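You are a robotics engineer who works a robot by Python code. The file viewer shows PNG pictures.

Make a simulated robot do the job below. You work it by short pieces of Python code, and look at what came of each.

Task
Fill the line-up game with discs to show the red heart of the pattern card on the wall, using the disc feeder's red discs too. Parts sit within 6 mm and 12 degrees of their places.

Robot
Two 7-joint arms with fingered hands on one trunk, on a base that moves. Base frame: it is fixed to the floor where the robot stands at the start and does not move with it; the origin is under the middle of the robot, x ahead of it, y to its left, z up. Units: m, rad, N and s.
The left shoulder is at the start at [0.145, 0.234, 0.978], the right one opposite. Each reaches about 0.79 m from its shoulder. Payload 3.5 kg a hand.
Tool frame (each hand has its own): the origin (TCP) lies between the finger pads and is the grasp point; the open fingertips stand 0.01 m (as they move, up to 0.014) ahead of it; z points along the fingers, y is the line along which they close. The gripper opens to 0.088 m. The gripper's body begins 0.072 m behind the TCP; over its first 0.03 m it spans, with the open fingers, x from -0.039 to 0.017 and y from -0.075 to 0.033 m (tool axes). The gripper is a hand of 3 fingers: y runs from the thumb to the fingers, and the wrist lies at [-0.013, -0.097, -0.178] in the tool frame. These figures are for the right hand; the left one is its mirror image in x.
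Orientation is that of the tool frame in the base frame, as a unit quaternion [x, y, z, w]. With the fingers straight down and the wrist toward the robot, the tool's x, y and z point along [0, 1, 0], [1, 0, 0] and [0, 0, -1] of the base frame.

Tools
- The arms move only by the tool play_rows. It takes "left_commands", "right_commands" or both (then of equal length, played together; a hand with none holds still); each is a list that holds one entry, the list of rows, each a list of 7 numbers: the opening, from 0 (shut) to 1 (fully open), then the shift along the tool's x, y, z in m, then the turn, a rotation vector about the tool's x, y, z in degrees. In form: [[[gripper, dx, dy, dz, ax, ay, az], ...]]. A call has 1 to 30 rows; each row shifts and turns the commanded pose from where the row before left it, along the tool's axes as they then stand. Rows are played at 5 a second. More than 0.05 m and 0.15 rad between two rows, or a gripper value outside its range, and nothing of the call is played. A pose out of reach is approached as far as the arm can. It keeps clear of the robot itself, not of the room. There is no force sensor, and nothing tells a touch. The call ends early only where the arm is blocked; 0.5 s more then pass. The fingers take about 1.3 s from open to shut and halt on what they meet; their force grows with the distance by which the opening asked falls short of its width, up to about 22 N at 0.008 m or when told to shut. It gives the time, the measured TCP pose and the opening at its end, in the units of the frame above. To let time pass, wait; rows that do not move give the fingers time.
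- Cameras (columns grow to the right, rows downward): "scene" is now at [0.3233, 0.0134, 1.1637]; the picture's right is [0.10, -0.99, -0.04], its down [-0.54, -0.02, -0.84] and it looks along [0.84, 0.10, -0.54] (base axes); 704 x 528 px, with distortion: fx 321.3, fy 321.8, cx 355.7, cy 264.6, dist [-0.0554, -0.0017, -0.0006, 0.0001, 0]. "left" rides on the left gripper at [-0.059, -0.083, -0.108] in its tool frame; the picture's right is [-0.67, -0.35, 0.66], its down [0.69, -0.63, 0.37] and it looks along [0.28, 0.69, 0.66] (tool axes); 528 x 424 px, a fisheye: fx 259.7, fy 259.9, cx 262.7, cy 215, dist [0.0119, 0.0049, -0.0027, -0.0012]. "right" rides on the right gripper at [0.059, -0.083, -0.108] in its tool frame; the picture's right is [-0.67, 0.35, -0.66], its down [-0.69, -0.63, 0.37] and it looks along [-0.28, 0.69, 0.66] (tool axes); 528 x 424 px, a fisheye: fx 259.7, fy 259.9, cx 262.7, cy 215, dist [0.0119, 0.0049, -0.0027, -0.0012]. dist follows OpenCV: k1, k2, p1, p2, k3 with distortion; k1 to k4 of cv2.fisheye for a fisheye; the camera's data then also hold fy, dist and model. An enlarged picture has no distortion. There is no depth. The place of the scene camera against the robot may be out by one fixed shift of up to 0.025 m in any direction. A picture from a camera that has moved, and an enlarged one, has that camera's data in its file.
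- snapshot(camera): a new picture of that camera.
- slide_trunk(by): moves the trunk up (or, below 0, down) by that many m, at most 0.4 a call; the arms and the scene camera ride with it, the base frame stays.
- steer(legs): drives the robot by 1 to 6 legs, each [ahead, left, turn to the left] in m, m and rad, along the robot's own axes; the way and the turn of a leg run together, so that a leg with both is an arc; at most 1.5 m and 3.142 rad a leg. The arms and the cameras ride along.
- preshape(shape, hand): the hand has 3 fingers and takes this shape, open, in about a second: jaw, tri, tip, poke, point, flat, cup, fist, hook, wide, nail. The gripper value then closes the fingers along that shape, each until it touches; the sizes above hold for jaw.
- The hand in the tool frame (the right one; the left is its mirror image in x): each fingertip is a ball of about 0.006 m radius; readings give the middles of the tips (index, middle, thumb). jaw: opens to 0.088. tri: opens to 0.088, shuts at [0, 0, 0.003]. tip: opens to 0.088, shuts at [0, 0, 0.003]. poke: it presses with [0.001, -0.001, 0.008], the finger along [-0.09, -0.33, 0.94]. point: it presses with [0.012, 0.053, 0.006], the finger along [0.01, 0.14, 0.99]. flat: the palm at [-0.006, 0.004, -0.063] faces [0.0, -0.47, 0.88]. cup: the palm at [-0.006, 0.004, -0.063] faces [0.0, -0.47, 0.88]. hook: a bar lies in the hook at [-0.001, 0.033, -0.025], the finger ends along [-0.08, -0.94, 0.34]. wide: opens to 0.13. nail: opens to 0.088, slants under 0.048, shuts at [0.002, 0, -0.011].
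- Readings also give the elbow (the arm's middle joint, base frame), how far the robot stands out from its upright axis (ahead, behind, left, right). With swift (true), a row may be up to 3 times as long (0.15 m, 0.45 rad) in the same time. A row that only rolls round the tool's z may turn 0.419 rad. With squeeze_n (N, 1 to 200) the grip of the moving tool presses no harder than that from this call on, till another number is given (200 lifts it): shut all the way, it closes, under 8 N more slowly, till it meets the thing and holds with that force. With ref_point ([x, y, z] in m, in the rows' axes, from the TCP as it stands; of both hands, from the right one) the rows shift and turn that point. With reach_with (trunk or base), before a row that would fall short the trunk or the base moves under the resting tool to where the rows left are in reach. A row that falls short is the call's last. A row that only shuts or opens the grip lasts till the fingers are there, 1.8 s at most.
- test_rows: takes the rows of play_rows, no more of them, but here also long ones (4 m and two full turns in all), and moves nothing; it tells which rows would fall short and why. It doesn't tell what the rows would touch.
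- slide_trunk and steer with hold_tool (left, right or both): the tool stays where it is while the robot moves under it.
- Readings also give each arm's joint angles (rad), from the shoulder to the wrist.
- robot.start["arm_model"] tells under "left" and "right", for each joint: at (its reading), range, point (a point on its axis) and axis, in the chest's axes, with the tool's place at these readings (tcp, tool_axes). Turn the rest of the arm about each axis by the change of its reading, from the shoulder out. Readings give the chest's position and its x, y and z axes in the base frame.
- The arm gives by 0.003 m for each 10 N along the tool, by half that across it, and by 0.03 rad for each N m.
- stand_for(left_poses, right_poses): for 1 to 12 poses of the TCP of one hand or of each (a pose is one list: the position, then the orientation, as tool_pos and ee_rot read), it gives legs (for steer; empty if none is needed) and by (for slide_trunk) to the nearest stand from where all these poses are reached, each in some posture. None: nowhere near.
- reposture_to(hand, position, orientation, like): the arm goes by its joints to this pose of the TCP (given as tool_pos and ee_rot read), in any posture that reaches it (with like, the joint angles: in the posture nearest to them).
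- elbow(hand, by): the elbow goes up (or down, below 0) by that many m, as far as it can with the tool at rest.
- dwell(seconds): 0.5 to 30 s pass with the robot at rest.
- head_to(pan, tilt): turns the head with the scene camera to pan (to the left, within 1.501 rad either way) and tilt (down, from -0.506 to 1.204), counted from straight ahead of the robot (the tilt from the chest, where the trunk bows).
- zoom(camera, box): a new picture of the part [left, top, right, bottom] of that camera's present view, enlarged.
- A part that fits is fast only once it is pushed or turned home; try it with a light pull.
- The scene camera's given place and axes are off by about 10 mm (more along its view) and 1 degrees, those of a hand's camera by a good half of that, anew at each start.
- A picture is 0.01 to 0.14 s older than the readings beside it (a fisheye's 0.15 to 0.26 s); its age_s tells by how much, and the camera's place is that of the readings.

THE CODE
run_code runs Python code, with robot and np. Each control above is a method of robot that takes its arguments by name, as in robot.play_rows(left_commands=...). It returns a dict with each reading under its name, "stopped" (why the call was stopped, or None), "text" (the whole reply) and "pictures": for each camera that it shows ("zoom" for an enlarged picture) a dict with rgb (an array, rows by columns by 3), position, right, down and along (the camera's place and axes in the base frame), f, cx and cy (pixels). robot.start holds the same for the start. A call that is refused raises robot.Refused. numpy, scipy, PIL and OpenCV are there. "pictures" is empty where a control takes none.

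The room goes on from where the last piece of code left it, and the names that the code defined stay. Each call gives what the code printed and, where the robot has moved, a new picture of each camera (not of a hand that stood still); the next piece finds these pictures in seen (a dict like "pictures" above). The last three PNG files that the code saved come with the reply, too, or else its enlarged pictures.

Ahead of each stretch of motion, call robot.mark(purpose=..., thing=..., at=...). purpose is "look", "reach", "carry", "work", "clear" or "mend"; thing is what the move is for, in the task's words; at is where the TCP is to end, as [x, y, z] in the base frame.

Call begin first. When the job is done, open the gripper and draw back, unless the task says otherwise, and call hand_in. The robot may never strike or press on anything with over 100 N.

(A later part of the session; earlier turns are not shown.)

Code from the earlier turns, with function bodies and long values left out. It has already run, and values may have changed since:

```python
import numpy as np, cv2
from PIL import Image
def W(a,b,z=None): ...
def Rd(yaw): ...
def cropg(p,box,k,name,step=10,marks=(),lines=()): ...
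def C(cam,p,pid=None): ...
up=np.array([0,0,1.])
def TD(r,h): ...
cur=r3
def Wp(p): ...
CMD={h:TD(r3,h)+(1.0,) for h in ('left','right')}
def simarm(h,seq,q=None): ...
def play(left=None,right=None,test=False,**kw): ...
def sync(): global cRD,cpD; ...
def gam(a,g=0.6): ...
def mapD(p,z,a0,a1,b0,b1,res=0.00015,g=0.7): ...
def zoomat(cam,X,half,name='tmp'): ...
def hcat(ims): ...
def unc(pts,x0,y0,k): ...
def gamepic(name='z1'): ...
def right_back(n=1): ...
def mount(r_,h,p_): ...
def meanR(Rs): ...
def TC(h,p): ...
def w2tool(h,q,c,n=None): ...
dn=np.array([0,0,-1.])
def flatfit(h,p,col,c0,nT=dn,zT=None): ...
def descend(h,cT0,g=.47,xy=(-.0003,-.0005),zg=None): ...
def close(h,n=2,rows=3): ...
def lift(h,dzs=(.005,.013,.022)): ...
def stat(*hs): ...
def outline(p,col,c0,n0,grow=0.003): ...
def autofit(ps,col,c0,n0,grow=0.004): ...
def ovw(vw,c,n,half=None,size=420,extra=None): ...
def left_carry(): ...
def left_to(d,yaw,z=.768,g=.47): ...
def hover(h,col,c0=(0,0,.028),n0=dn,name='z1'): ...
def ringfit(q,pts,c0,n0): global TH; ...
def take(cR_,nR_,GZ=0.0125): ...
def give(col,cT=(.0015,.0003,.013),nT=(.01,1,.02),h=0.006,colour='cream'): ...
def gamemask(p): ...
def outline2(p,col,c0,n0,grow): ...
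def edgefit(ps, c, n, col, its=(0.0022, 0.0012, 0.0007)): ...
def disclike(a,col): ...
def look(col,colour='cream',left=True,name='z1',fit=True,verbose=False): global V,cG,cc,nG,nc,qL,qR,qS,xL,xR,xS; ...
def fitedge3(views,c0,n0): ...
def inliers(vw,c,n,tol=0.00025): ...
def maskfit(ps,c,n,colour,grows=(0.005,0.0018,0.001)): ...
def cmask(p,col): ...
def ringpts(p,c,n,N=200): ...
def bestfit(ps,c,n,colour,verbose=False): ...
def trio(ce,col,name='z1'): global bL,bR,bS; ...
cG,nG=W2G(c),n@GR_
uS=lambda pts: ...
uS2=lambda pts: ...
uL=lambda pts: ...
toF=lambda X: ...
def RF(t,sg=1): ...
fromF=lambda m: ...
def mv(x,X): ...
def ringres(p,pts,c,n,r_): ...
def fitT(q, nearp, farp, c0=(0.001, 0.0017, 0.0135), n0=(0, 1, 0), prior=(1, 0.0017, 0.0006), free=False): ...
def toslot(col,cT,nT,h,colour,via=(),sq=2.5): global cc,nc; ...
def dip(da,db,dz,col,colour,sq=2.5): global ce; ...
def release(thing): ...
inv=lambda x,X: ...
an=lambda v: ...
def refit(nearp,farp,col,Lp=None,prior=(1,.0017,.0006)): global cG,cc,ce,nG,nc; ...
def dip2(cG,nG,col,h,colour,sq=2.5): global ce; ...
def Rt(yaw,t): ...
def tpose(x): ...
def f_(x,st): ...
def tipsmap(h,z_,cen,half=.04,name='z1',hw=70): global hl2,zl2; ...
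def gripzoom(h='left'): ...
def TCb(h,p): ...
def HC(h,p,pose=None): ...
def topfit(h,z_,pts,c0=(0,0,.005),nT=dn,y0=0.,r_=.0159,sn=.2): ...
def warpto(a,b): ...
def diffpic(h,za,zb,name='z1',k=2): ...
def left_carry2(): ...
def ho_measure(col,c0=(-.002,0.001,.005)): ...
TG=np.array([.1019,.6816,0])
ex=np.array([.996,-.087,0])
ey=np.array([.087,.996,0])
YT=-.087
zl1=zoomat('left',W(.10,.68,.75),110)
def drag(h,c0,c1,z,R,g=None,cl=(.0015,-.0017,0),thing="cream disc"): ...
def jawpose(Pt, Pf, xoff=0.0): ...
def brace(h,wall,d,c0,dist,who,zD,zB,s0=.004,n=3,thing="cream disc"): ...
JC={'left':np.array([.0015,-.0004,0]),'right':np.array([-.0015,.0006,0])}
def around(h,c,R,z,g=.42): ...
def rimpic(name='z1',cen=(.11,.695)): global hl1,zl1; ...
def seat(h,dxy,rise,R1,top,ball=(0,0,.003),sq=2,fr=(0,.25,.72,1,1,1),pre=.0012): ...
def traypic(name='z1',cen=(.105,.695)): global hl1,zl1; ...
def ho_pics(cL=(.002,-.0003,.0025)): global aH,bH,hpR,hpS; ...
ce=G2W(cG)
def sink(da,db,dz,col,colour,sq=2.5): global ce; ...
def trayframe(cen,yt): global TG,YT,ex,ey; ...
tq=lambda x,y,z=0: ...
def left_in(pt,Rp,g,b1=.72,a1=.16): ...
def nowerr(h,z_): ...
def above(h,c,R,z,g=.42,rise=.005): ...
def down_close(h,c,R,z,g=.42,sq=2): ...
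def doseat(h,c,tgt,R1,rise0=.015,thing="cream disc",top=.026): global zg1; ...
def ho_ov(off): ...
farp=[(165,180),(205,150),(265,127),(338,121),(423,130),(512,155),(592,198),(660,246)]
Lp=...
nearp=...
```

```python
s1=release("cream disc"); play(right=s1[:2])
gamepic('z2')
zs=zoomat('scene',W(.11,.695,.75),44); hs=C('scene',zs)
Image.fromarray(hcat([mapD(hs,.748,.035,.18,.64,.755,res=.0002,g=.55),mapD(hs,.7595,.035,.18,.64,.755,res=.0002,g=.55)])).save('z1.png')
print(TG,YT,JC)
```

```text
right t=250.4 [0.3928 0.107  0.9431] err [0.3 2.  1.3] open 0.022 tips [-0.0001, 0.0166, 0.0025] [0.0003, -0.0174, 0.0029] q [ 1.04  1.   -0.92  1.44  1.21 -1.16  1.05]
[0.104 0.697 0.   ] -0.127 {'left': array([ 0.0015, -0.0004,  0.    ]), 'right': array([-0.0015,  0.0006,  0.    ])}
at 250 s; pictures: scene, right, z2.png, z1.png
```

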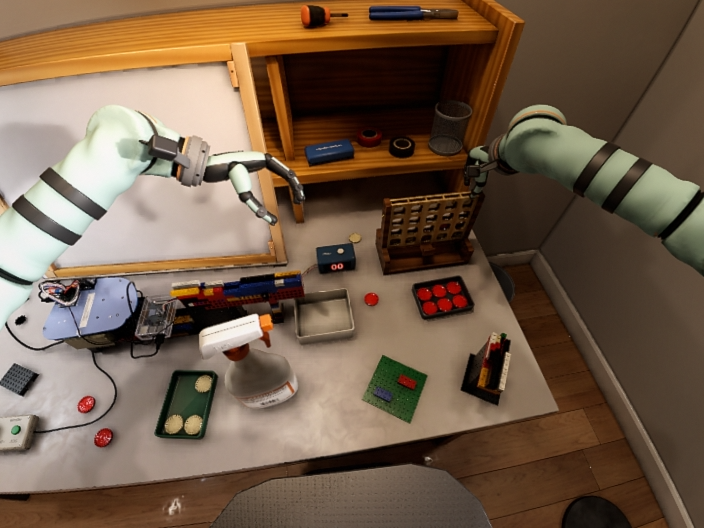

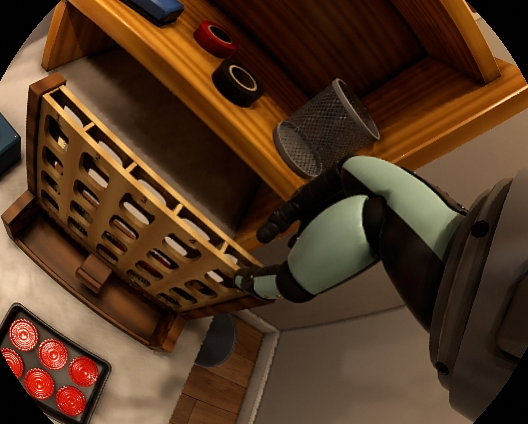

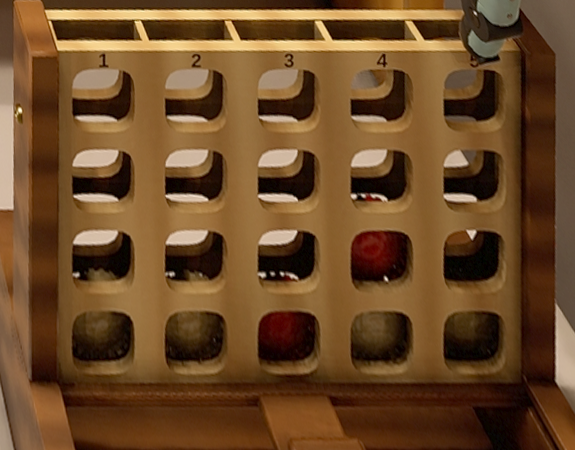

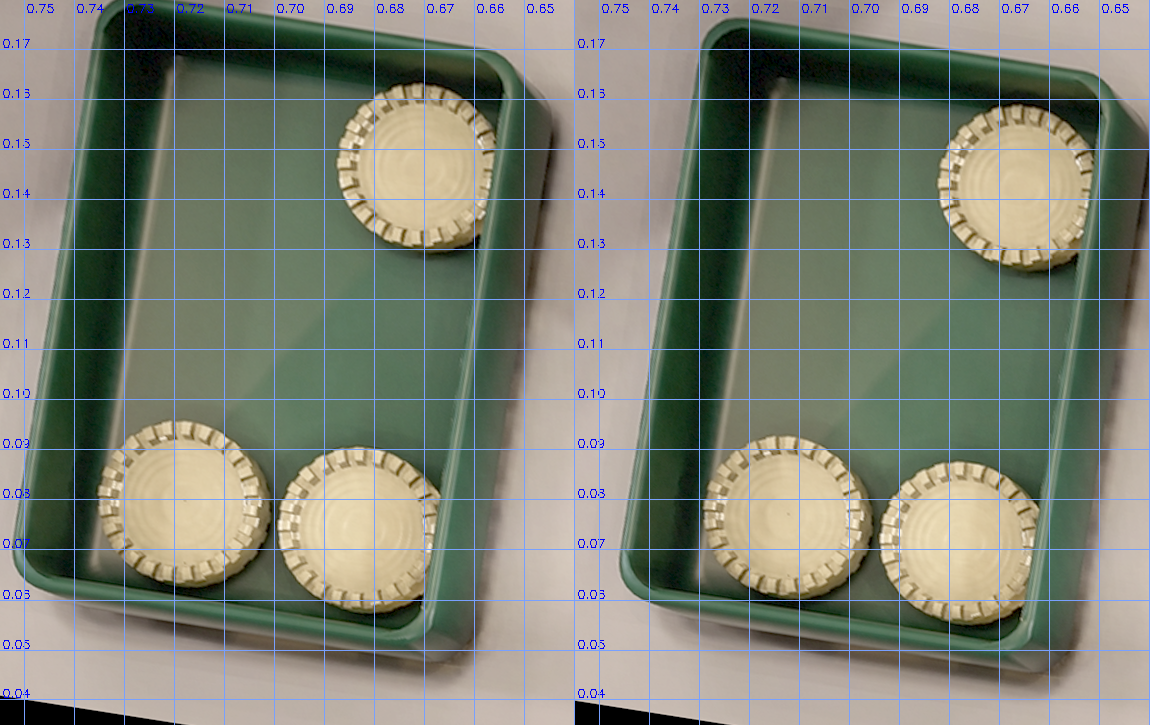

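```python
trayframe((.1105,.695),-.14)
c0=np.array([.1438,.6702]); xr=(np.r_[c0,0]-TG)@ex*1e3
wall=tq(xr,-39); d=ey.copy()
B=np.array([wall[0],wall[1],.7585])+d*.008; D0=np.array([*c0,.756])+d*.004
pj,Rj,gj=jawpose(D0+up*.012,B+up*.012,.001); print(pj,gj,np.arctan2(Rj[1,1],Rj[0,1]),Rj[:,2])
sync(); seqL=left_in(pj,Rj,gj,a1=.18); simarm('left',seqL)
seqR=right_back(len(seqL)); simarm('right',seqR)
```

```text
[0.1424 0.6673 0.7722] 0.02867960488918006 -1.710796326794896 [-0.0228 -0.1619 -0.9866]
left 17 rows; bottle 0.072 margin 0.53 err 0.0000 |q6| 1.20 dq 0.19 [ 0.24  0.93 -0.49  1.65  2.13 -1.4  -1.09] elbow [-0.08  0.9   1.01]
right 17 rows; bottle 0.134 margin 0.20 err 0.0001 |q6| 0.92 dq 0.09 [ 0.86  0.86 -0.77  2.31  0.67 -0.92  1.05] elbow [ 0.02 -0.    1.07]
at 250 s; pictures: none, as the robot has not moved
```

```python
robot.mark(purpose="reach", thing="cream disc in the green tray", at=Wp(pj))
play(left=seqL,right=seqR)
traypic(); print(nowerr('left',zl1))
```

```text
left t=254.8 [0.1415 0.6686 0.7735] err [-0.9  1.3  1.3] open 0.0005 tips [-0.0048, 0.0067, 0.003] [0.0, -0.008, 0.0031] q [ 0.24  0.93 -0.48  1.65  2.13 -1.41 -1.08]
right t=254.8 [0.2244 0.4027 1.0823] err [ 0.5 -1.   0.8] open 0.022 tips [-0.0001, 0.0166, 0.0025] [0.0003, -0.0174, 0.0029] q [ 0.86  0.86 -0.77  2.31  0.69 -0.91  1.04]
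(array([ 1.1, -0.2,  2.6]), array([-0.0001,  0.0028,  0.0019]))
at 255 s; pictures: scene, right, left, z1.png
```

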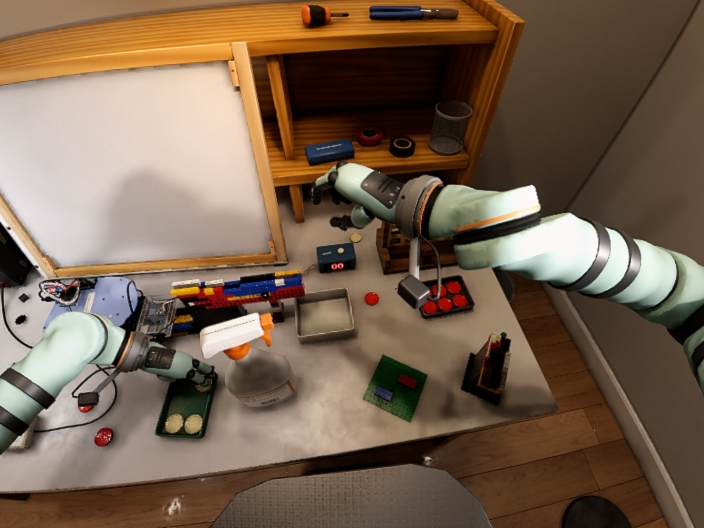

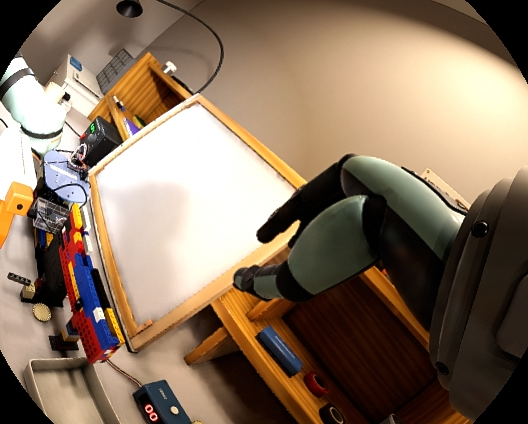

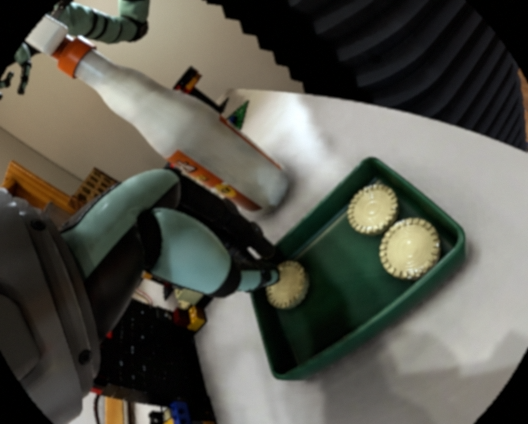

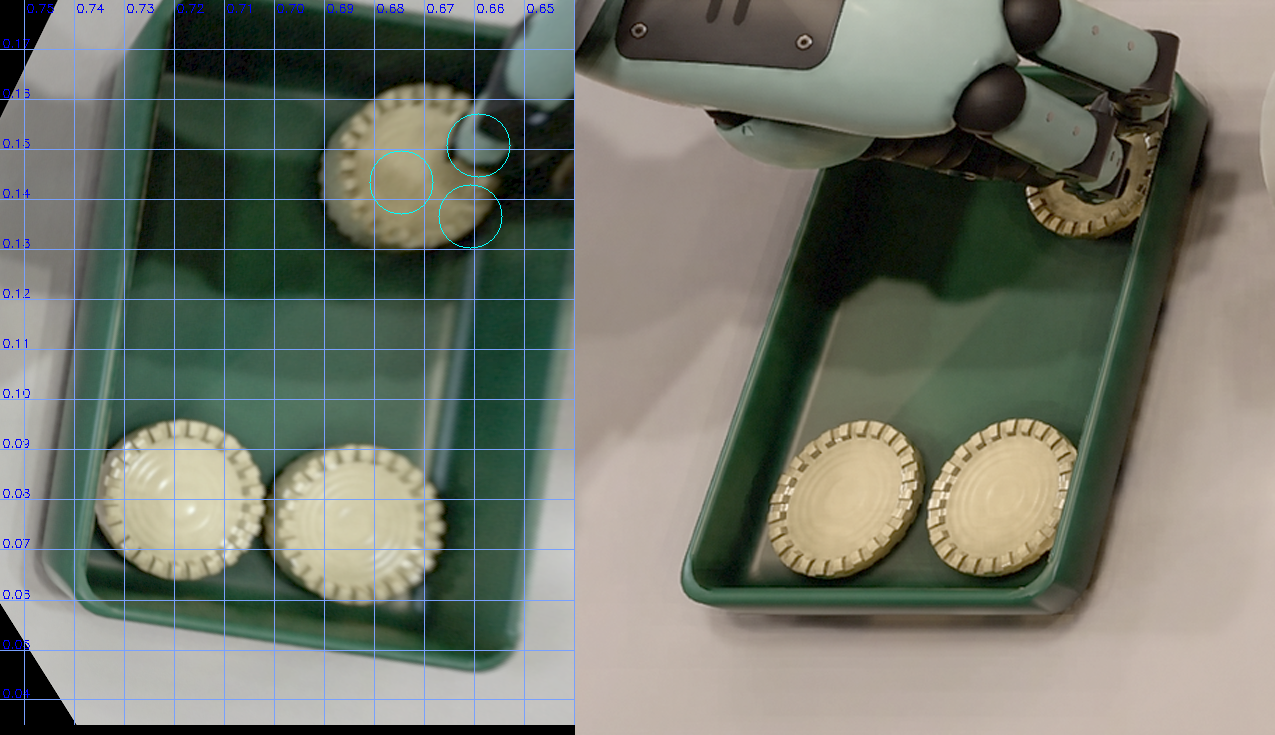

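```python
for k,v in list(globals().items()):
    if isinstance(v,list) and len(v)>0 and isinstance(v[0],tuple) and len(v[0])==3 and isinstance(v[0][1],np.ndarray) and np.shape(v[0][1])==(3,3):
        p,R,g=v[-1]
        if p[2]<.8: print(k,len(v),np.round(p,4),round(g,3),'thumb',np.round(p+R@np.array([0,-(.0064+.0435*g),.003]),4),'fing',np.round(p+R@np.array([0,(.0064+.0435*g),.003]),4))
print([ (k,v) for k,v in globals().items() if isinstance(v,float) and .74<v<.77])
```

```text
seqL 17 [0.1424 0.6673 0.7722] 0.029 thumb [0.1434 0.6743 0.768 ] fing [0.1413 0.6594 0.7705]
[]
at 255 s; pictures: none, as the robot has not moved
```

```python
trayframe((.113,.6955),-.14)
c0=np.array([.1463,.6705]); xr=(np.r_[c0,0]-TG)@ex*1e3; print(xr,(np.r_[c0,0]-TG)@ey*1e3)
sq=brace('left',tq(xr,-39),ey,c0,.019,'thumb',.7542,.7583,s0=.0045,n=4)
for p,R,g in sq: print(np.round(p,4),round(g,3))
play(left=sq[:-4]); print(nowerr('left',gripzoom()))
Image.fromarray(hcat([cropg(dict(rgb=gam(gripzoom()['rgb'],.55)),(0,0,528,528),1.5,None),cropg(dict(rgb=gam(zoomat('scene',W(.145,.668,.755),44)['rgb'],.55)),(150,100,550,450),2.2,None)])).save('z1.png')
```

```text
36.46277053998674 -20.108614187662877
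[0.1429 0.6675 0.7707] 0.036
[0.1444 0.668  0.7661] 0.036
[0.145  0.6682 0.761 ] 0.036
[0.145  0.6682 0.7591] 0.036
[0.1453 0.6704 0.7592] 0.089
[0.1456 0.6727 0.7592] 0.143
[0.1459 0.6749 0.7592] 0.197
[0.1462 0.6772 0.7592] 0.251
left t=255.9 [0.1437 0.6686 0.7624] err [-1.3  0.4  3.3] open 0.0013 tips [-0.0048, 0.0067, 0.003] [0.0, -0.0062, 0.0018] q [ 0.24  0.88 -0.46  1.52  2.24 -1.46 -1.2 ]
(array([ 0.5, -0.1,  3.1]), array([ 0.0023, -0.0017, -0.0002]))
at 256 s; pictures: scene, left, z1.png
```

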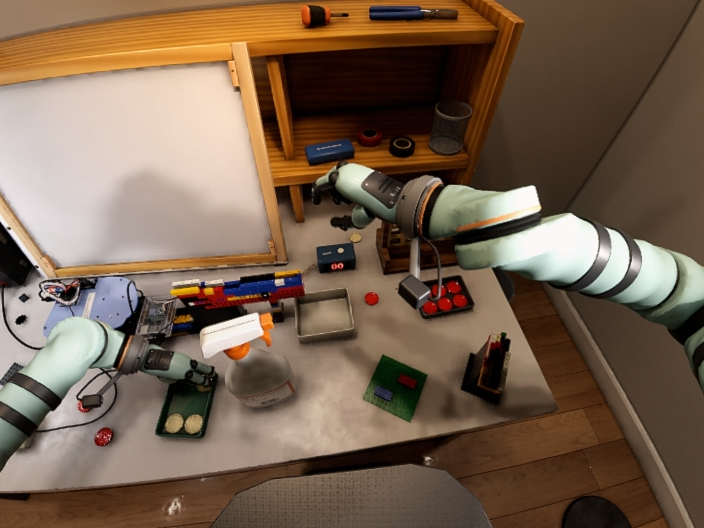

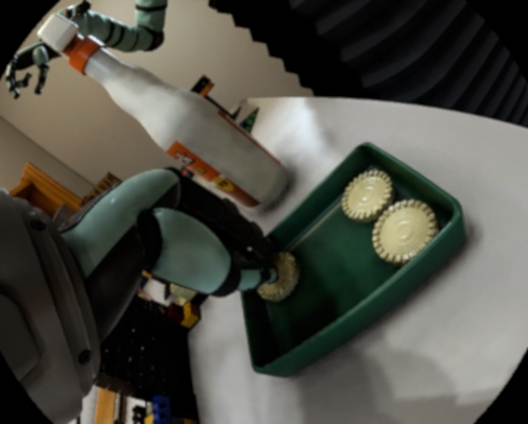

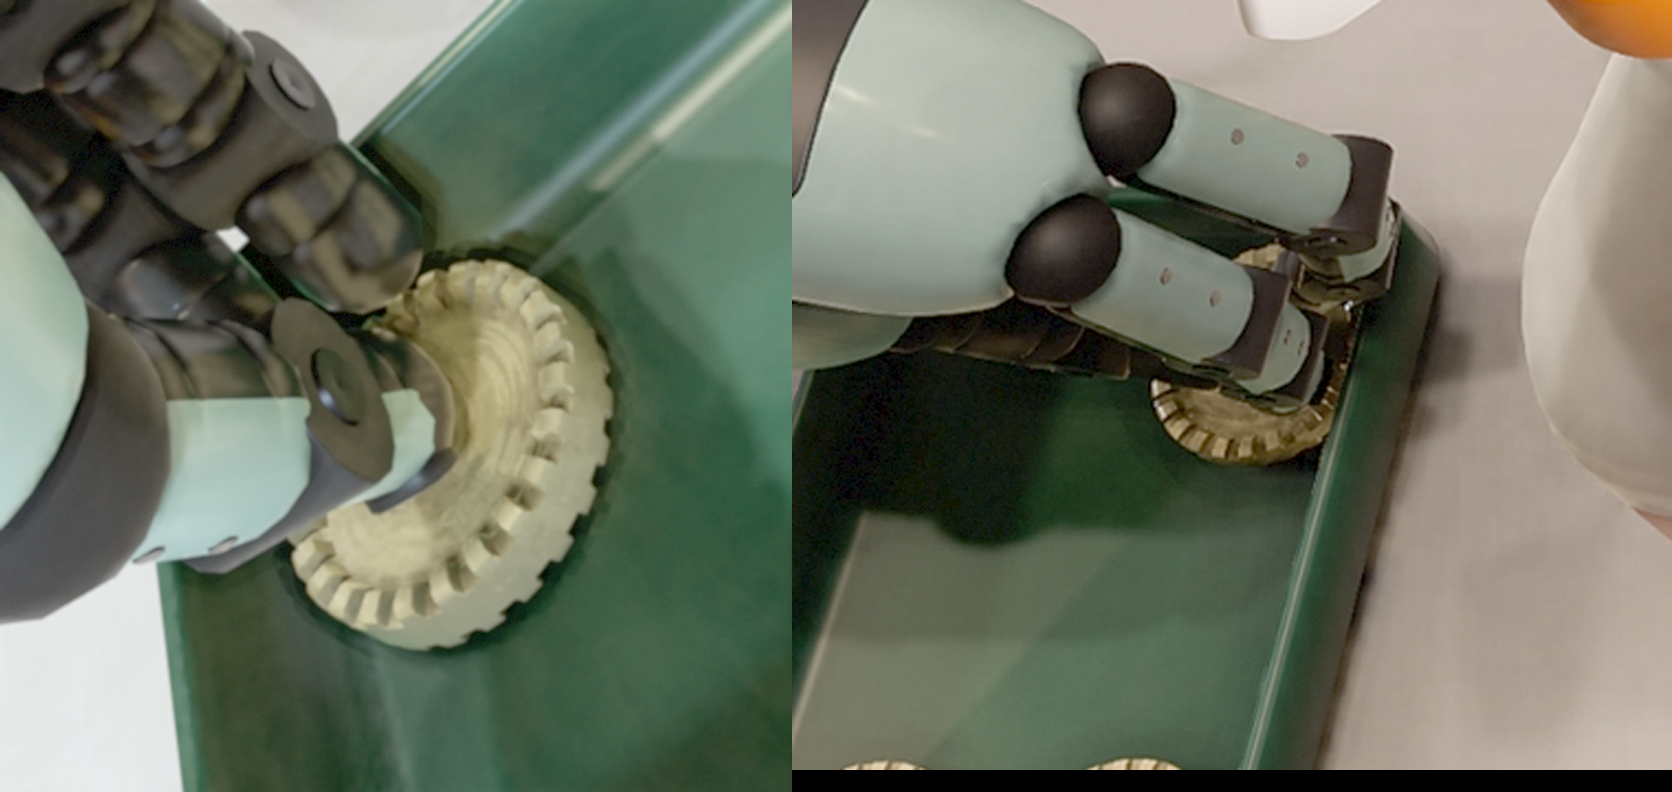

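```python
play(left=[(p+up*.0007,R,g) for p,R,g in sq[-4:]])
traypic(); print(nowerr('left',zl1))
```

```text
left t=257.2 [0.1463 0.6784 0.7618] err [0.  1.1 1.9] open 0.028 tips [-0.0054, 0.0167, 0.0025] [-0.0005, -0.0231, 0.002] q [ 0.26  0.92 -0.5   1.6   2.09 -1.41 -1.09]
(array([1.7, 0.5, 2.1]), array([-0.0005, -0.0021,  0.0003]))
at 258 s; pictures: scene, left, z1.png
```

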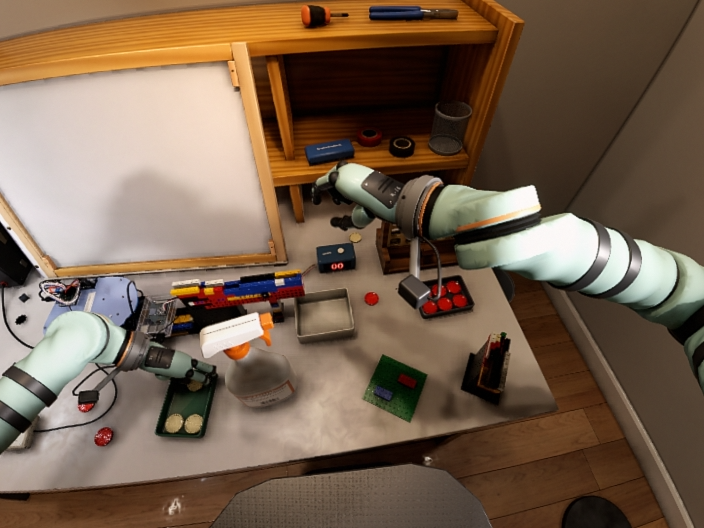

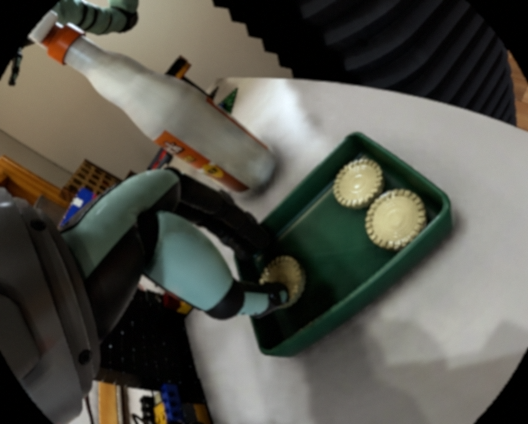

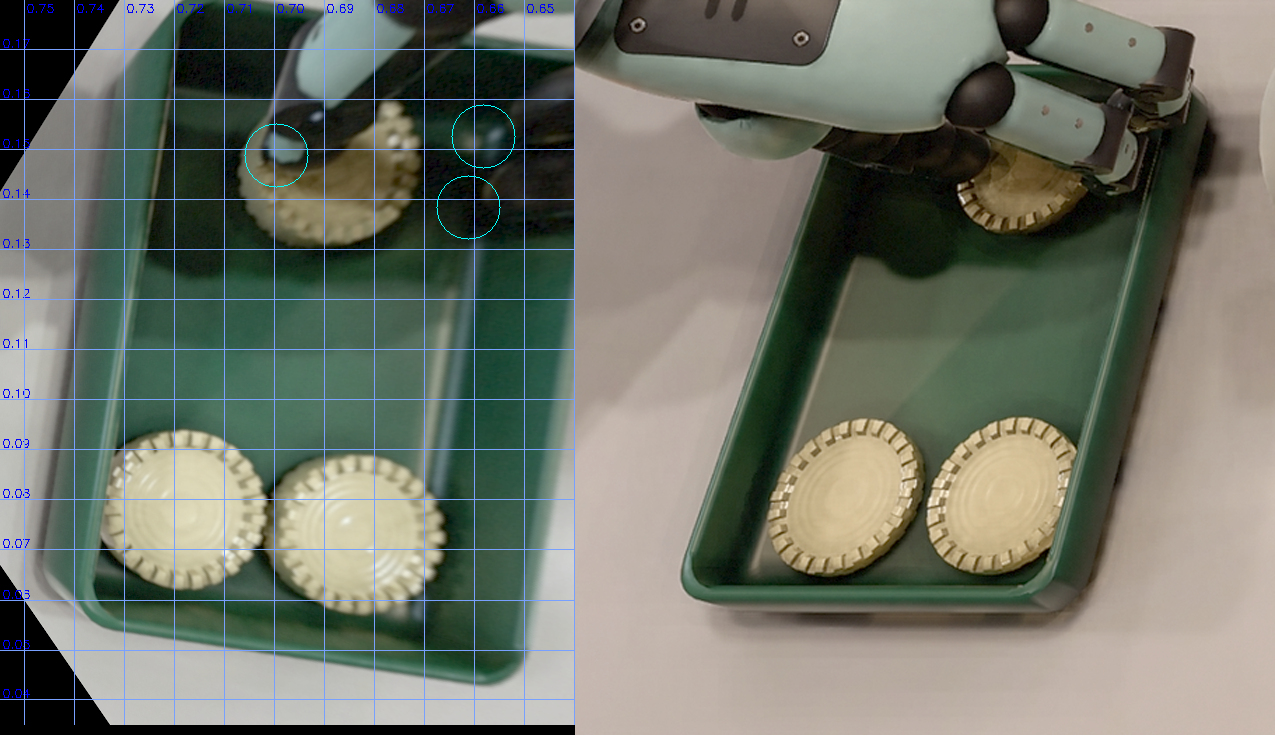

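```python
c=np.array([.1478,.6876]); Rg=Rd(YT-np.pi/2)
robot.mark(purpose="reach", thing="cream disc", at=Wp((c[0],c[1],.7522)))
play(left=above('left',c,Rg,.7605,.42)); traypic(); print(nowerr('left',zl1))
```

```text
left t=258.8 [0.1477 0.6875 0.762 ] err [1.5 0.1 1.5] open 0.0358 tips [-0.0051, 0.0252, 0.0029] [-0.0002, -0.0254, 0.0025] q [ 0.27  0.96 -0.53  1.66  1.98 -1.39 -1.  ]
(array([2.5, 0.7, 2.2]), array([-0.0057,  0.0021, -0.0007]))
at 259 s; pictures: scene, left, z1.png
```

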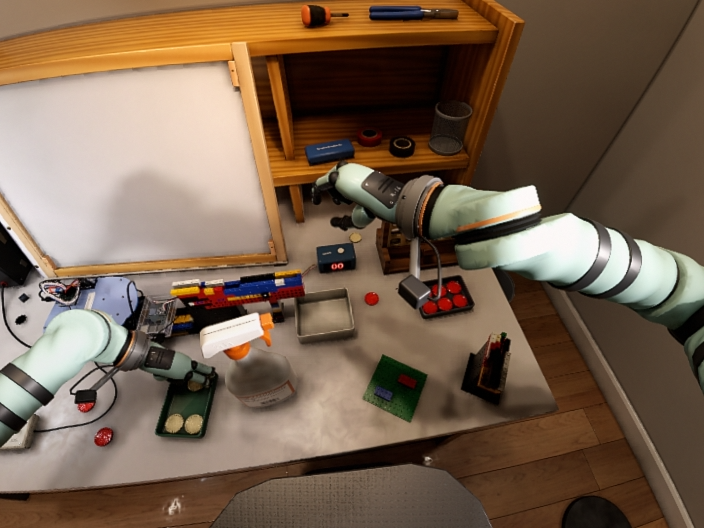

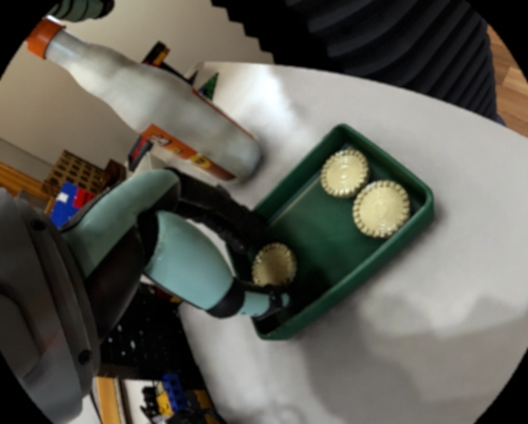

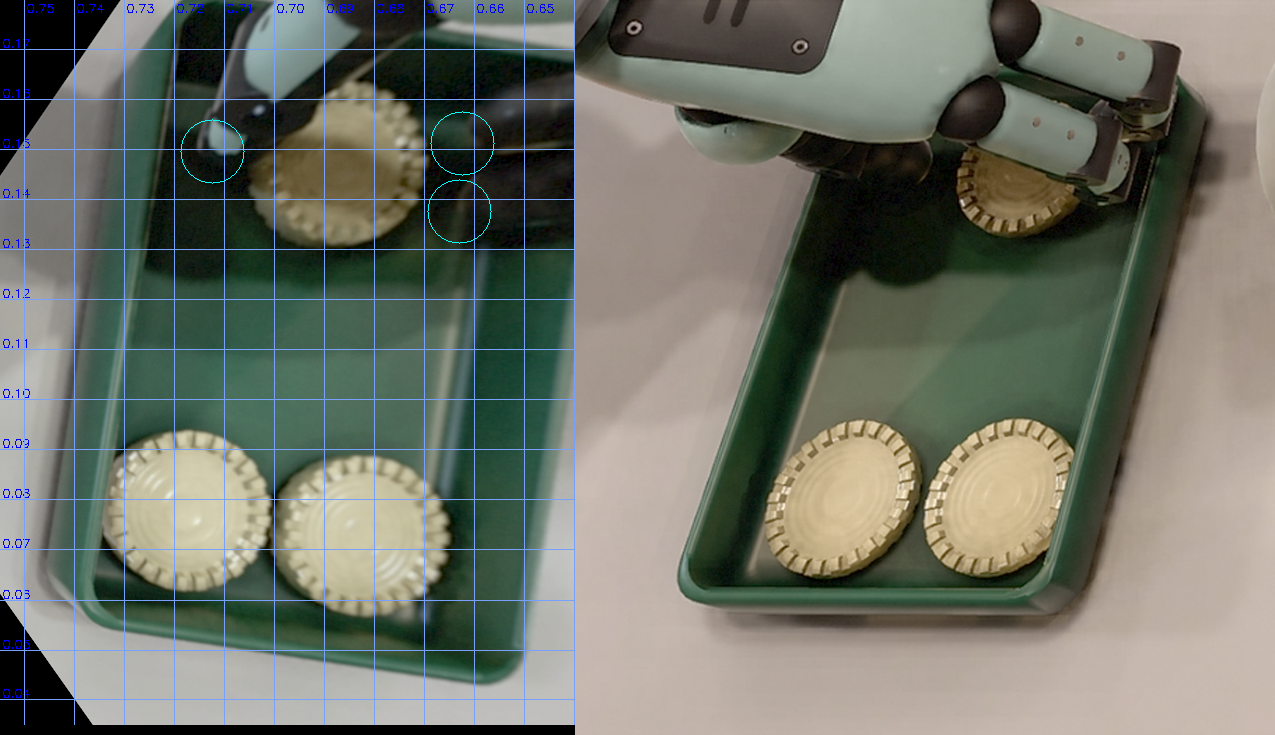

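```python
c=np.array([.1470,.6866])
down_close('left',c,Rg,.7519); rimpic(); zg0=gripzoom(); print(nowerr('left',zg0))
Image.fromarray(cropg(dict(rgb=gam(zg0['rgb'],.55)),(0,0,528,528),2,None)).save('z2.png')
```

```text
left t=260.2 [0.1473 0.6855 0.7596] err [ 1.8 -0.9  7.7] open 0.037 tips [-0.0051, 0.0252, 0.0029] [-0.0002, -0.0254, 0.0025] q [ 0.26  0.95 -0.52  1.65  1.99 -1.38 -1.03]
left t=261.7 [0.145  0.685  0.7588] err [-0.5 -1.5  6.9] open 0.0138 tips [-0.0051, 0.0073, 0.0043] [0.0002, -0.0199, 0.0029] q [ 0.27  0.95 -0.54  1.66  1.97 -1.38 -1.  ]
[[-0.0051, 0.0252, 0.0029], [0.0085, 0.0239, 0.0029], [-0.0002, -0.0254, 0.0025]] [[-0.0051, 0.0073, 0.0043], [0.0092, 0.0111, 0.0032], [0.0002, -0.0199, 0.0029]]
(array([ 2.1, -2.4,  7.3]), array([-0.0065,  0.0013, -0.    ]))
at 262 s; pictures: scene, left, z1.png, z2.png
```

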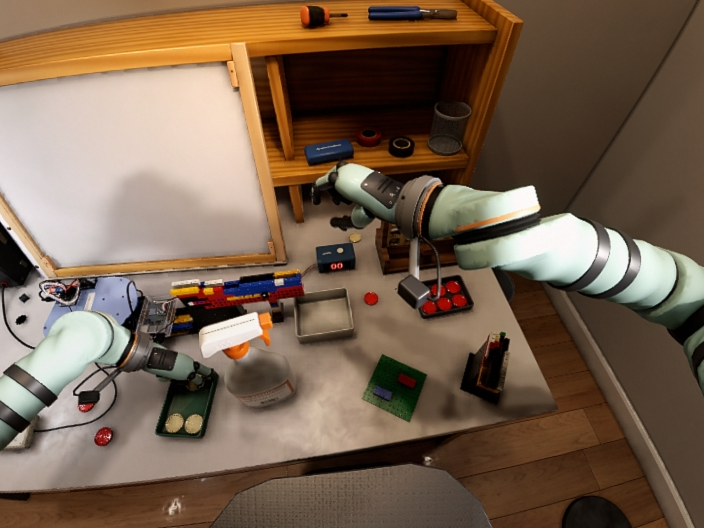

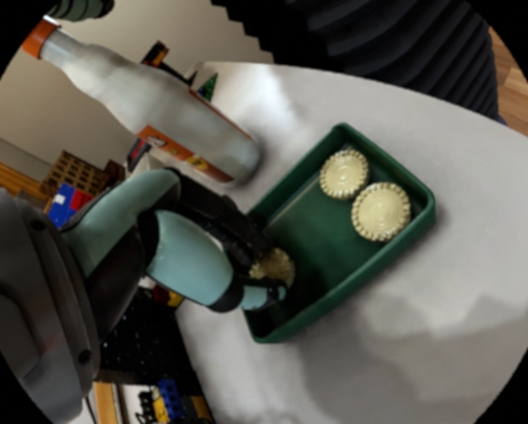

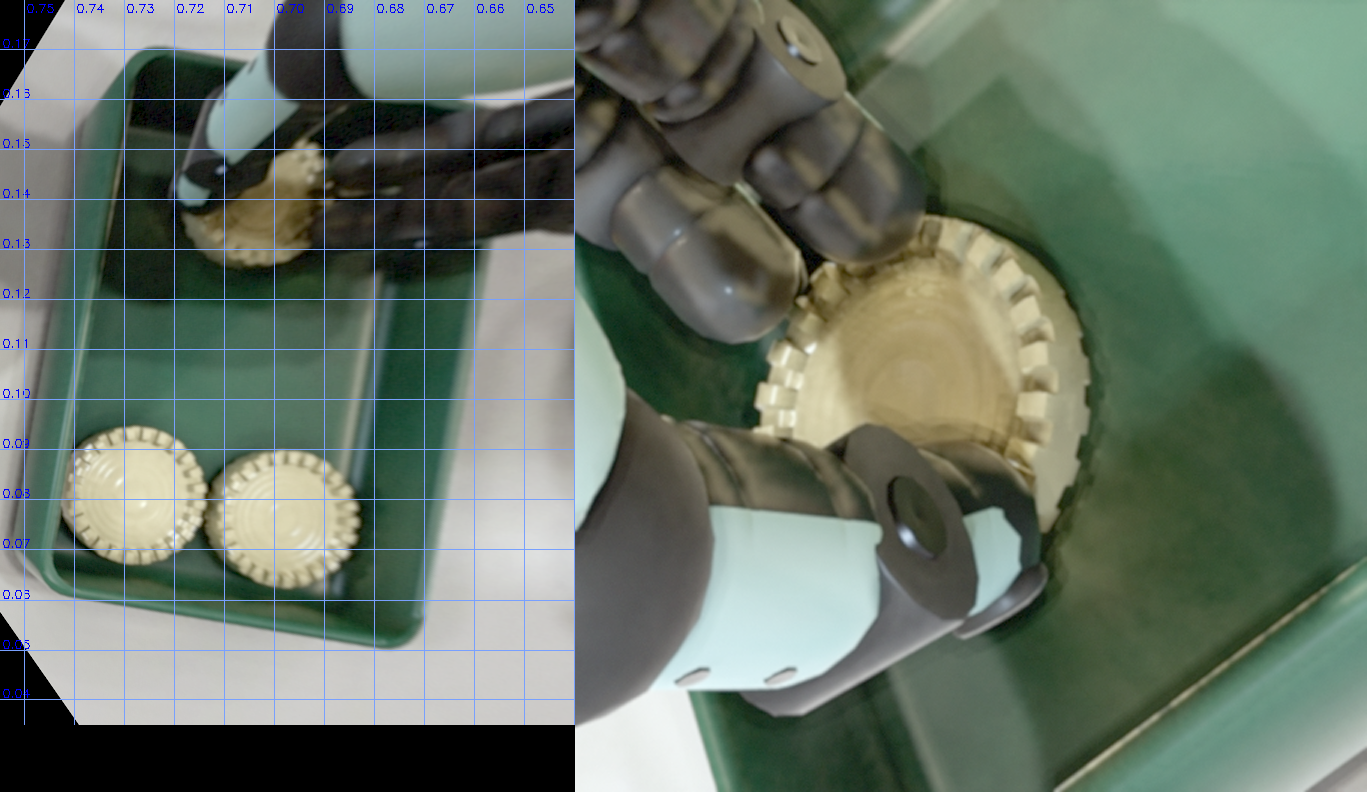

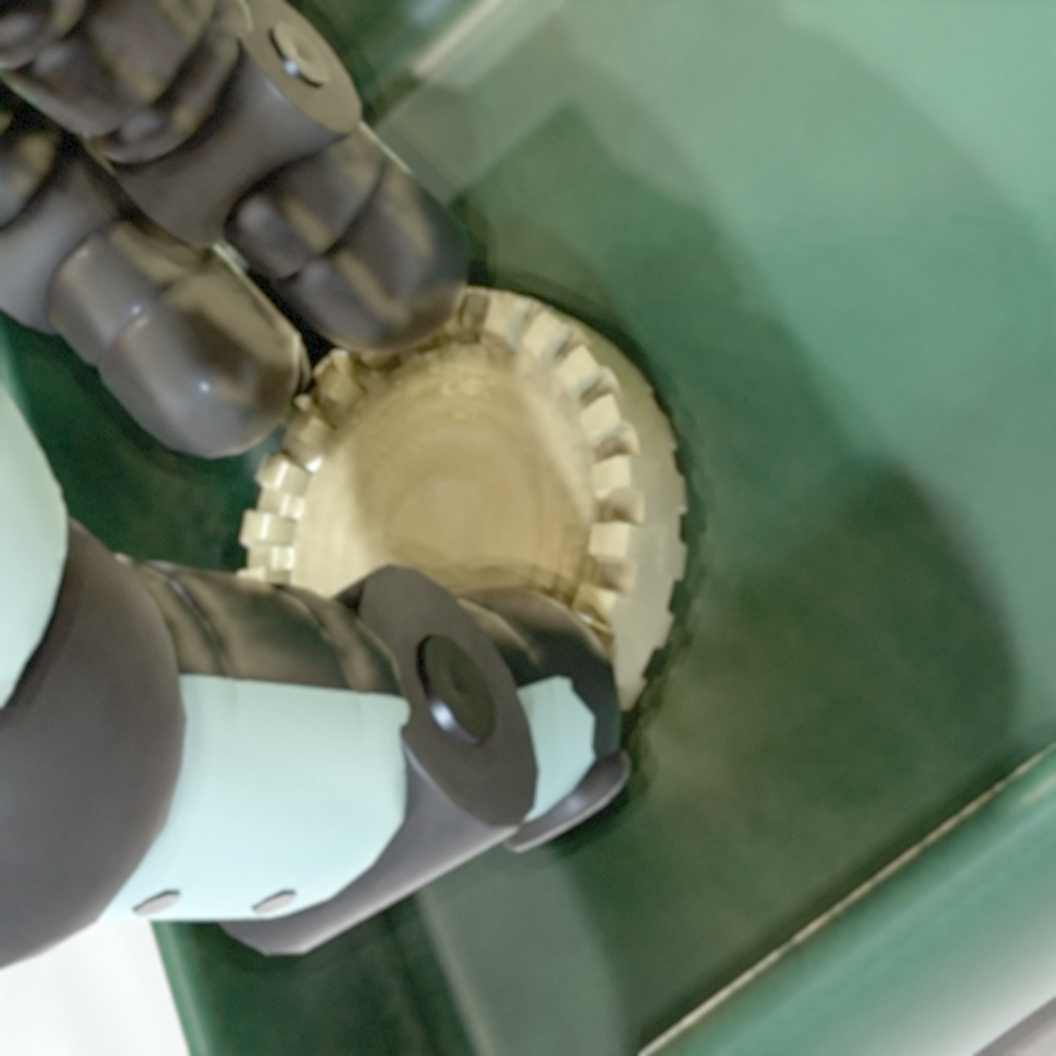

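```python
print(cur['text'])
pts=[(243,525),(262,475),(292,415),(325,360),(505,297),(548,320),(585,358),(612,405),(628,470),(630,540),(618,603)]
c_,n_=topfit('left',zg0,unc(pts,0,0,2),c0=(0,-.002,.012),nT=dn,y0=-.002,sn=.01)
zs=zoomat('scene',W(.145,.668,.755),44)
Image.fromarray(cropg(dict(rgb=gam(zs['rgb'],.55)),(100,50,600,450),2.6,None)).save('z1.png')
```

```text
clock: 261.7
left_tool_pos: [0.9567, -0.1427, 0.7588]
left_ee_rot: [0.97, 0.243, 0.0, 0.003]
left_opening: 0.0138
left_shape: jaw
left_fingertips: [[-0.0051, 0.0073, 0.0043], [0.0092, 0.0111, 0.0032], [0.0002, -0.0199, 0.0029]]
left_joint angles: [0.272, 0.946, -0.538, 1.658, 1.967, -1.384, -1.002]
left_elbow: [0.6481, -0.1032, 1.0163]
right_tool_pos: [1.1867, -0.3256, 1.0822]
right_ee_rot: [0.071, 0.937, 0.34, 0.025]
right_opening: 0.022
right_shape: tip
right_fingertips: [[-0.0001, 0.0166, 0.0025], [-0.0067, -0.0032, -0.0403], [0.0003, -0.0174, 0.0029]]
right_joint angles: [0.864, 0.862, -0.77, 2.302, 0.686, -0.911, 1.035]
right_elbow: [1.2556, -0.775, 1.0768]
left joints allow a turn about the tool's z of: [3.316, -2.443]
trunk travel left (down, up): [-0.275, 0.18]
robot x, y, heading: [0.8092, -0.557, 0.574]
stands out: [0.469, 0.256, 0.546, 0.495]
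chest position: [0.8066, -0.5639, 1.1991]
chest axes: [[0.8359, 0.5416, -0.0889], [-0.5437, 0.8393, 0.0008], [0.075, 0.0476, 0.996]]
head pan, tilt: [-0.098, 0.852]
disc in tool [ 4.32 -2.05 14.21] [ 0.002 -0.004 -1.   ] r 16.03 rms 0.89
at 262 s; pictures: z1.png
```

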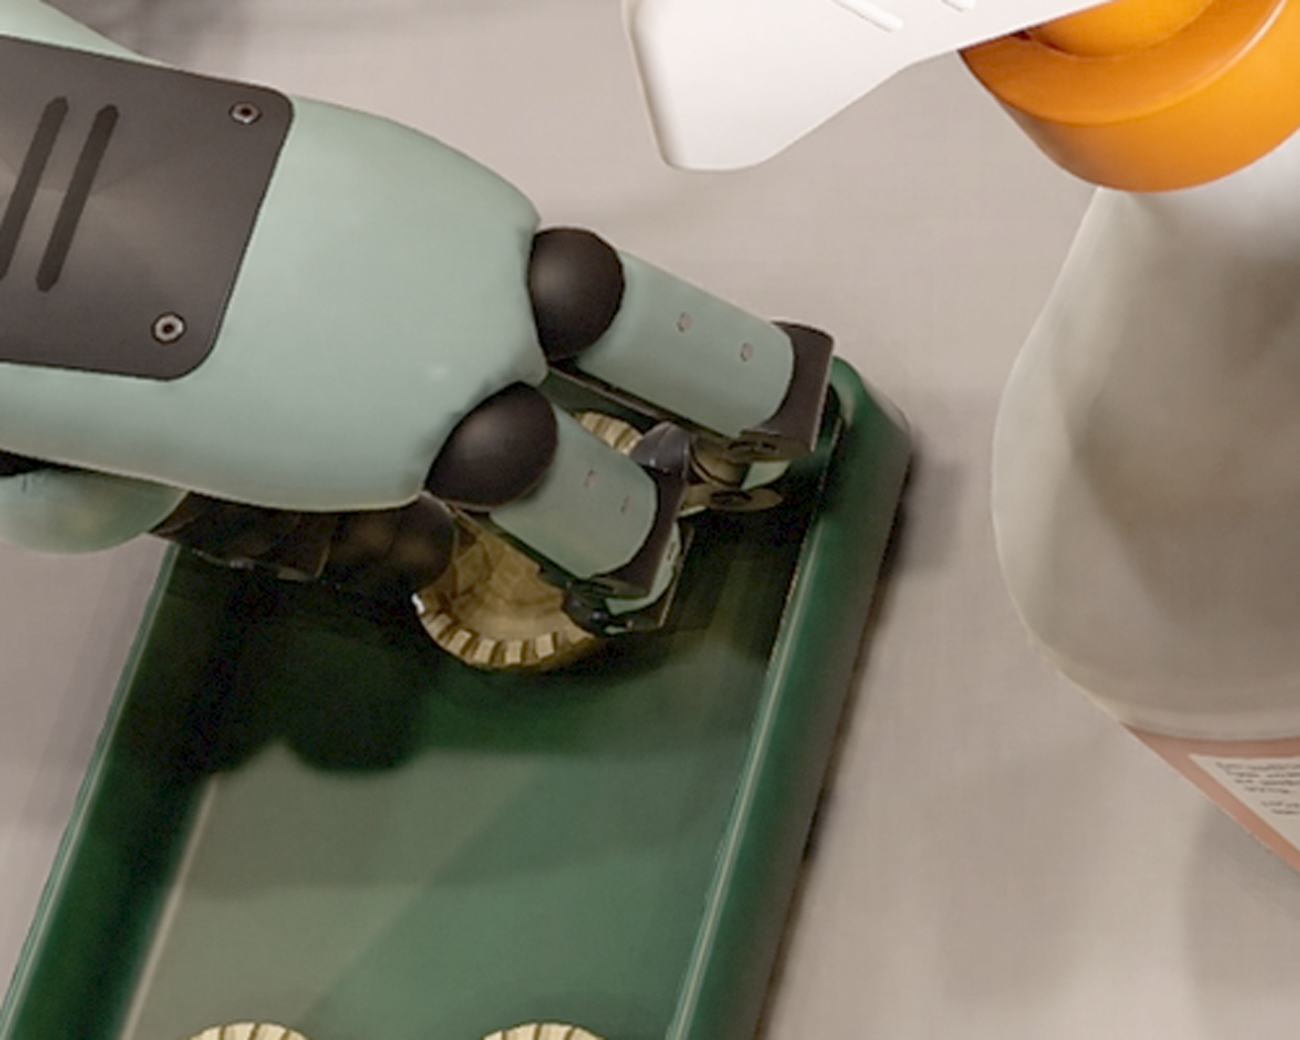

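```python
zs=zoomat('scene',W(.11,.695,.75),44); hs=C('scene',zs)
Image.fromarray(hcat([mapD(hs,.748,.035,.18,.64,.755,res=.0002,g=.55),mapD(hs,.7595,.035,.18,.64,.755,res=.0002,g=.55)])).save('z1.png')
```

```text
at 262 s; pictures: z1.png
```

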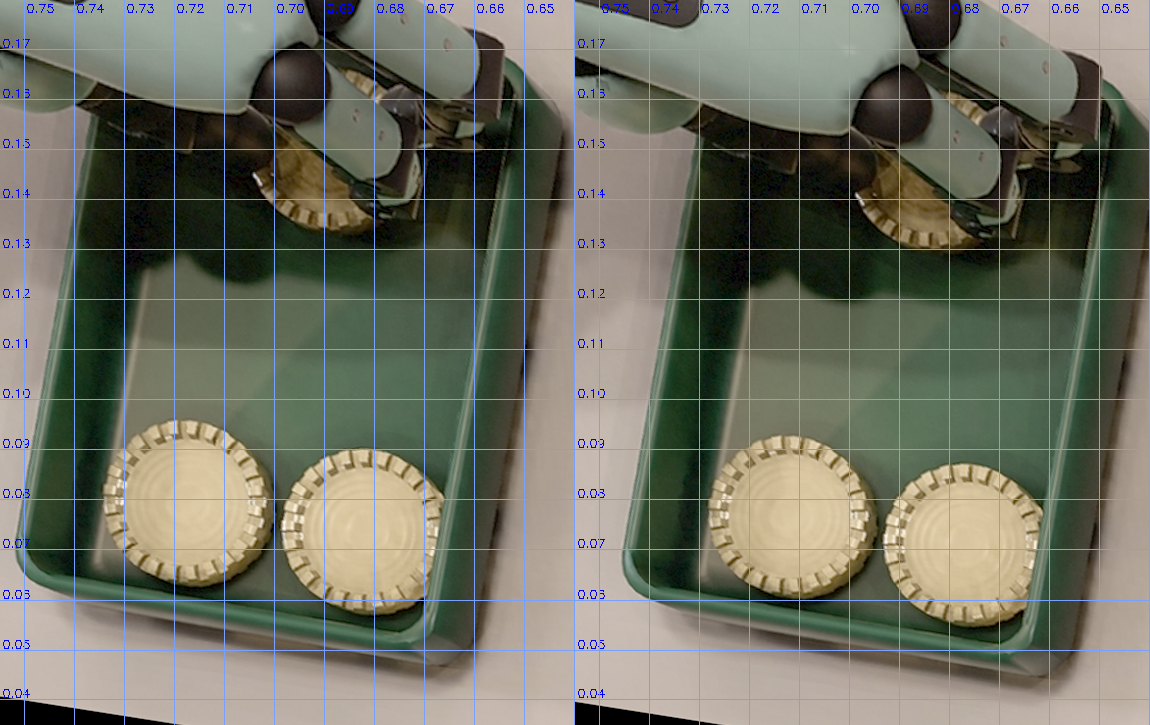

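```python
A=cropg(dict(rgb=gam(zoomat('scene',W(.105,.695,.76),44)['rgb'],.6)),(100,0,600,525),1.4,None)
pm,Rm=TD(cur,'left'); qs=C('scene',zs); q2=HC('left',zg0,(pm,Rm))
Image.fromarray(hcat([mapD(HC('left',zl1,(pm,Rm)),.748,.035,.18,.64,.755,res=.0002,g=.55),A])).save('z1.png')
Image.fromarray(hcat([mapD(HC('left',zl1,(pm,Rm)),.7595,.035,.18,.64,.755,res=.0002,g=.55),gam(zoomat('left',W(.147,.655,.757),70)['rgb'],.5)])).save('z2.png')
```

```text
at 262 s; pictures: z1.png, z2.png
```

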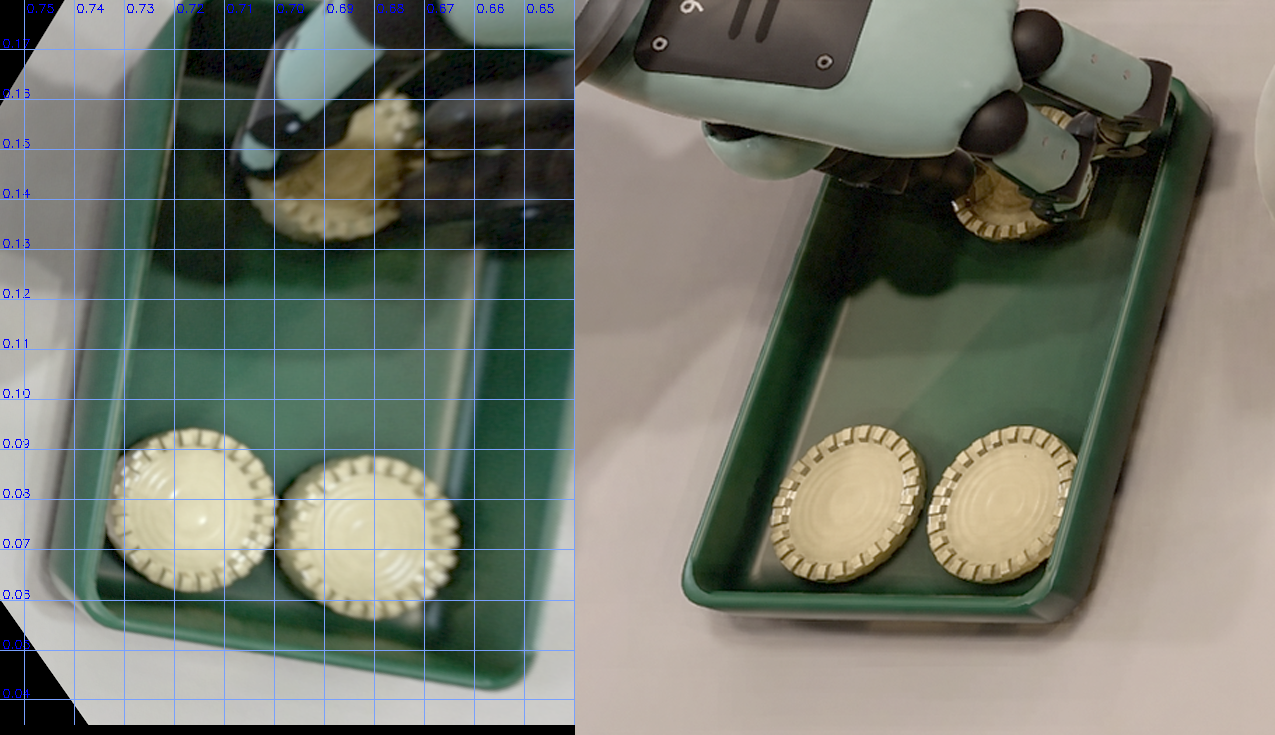

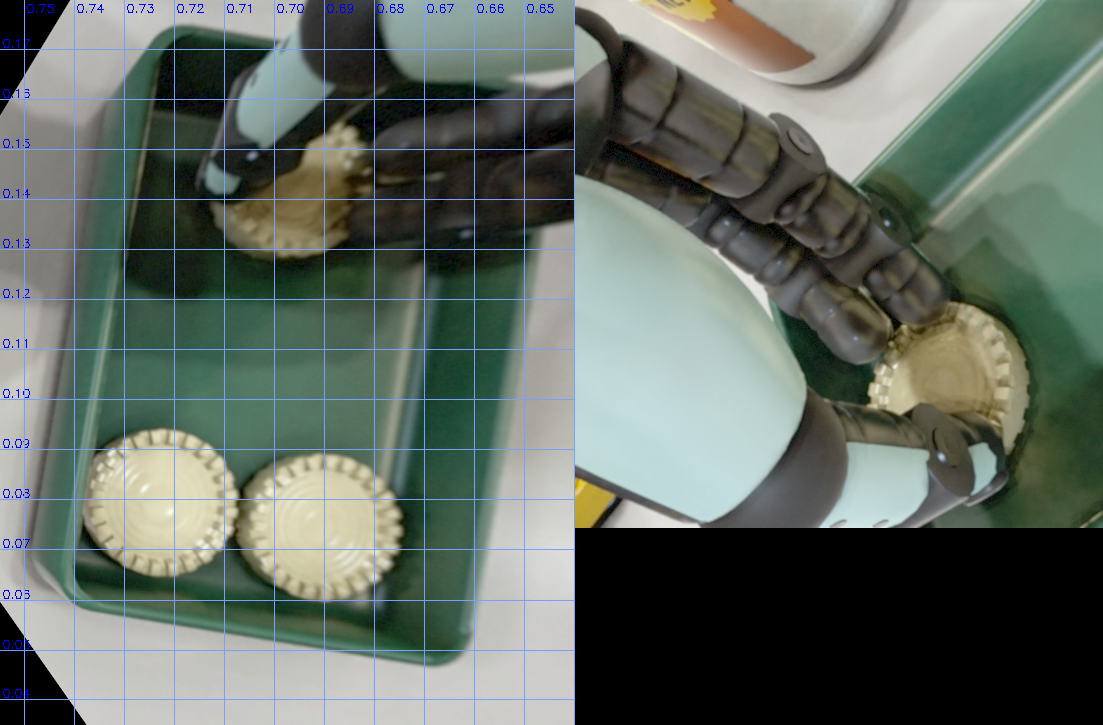

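```python
c0=np.array([.1478,.6872])
p0,R0,_=CMD['left']
CMD0=CMD['left']
play(left=[(p0+up*.006,R0,0),(p0+up*.012,R0,0)])
sq=brace('left',(.1430,.6517),ey,c0,.007,'thumb',.7553,.7583,s0=.0065,n=2)
robot.mark(purpose="mend", thing="cream disc, slid farther from the tray's wall", at=Wp(sq[-1][0]))
for p,R,g in sq: print(np.round(p,4),round(g,3))
play(left=sq); traypic(); print(nowerr('left',zl1))
```

```text
left t=262.6 [0.1472 0.6877 0.7657] err [1.8 1.3 1.8] open 0.0093 tips [-0.0044, 0.0059, 0.0033] [-0.0001, -0.0145, 0.0015] q [ 0.27  0.96 -0.54  1.68  1.97 -1.39 -0.98]
[0.1455 0.6846 0.7641] 0.249
[0.1455 0.6792 0.7646] 0.249
[0.1455 0.677  0.7616] 0.249
[0.1455 0.677  0.7598] 0.249
[0.1457 0.6787 0.7598] 0.289
[0.1459 0.6804 0.7598] 0.329
left t=264.3 [0.1465 0.6807 0.7633] err [0.5 0.2 3.5] open 0.0287 tips [-0.0049, 0.0203, 0.0028] [0.0002, -0.0212, 0.0031] q [ 0.26  0.94 -0.52  1.63  2.05 -1.39 -1.05]
(array([0.6, 1.4, 3.4]), array([0.0005, 0.0051, 0.0008]))
at 265 s; pictures: scene, left, z1.png
```

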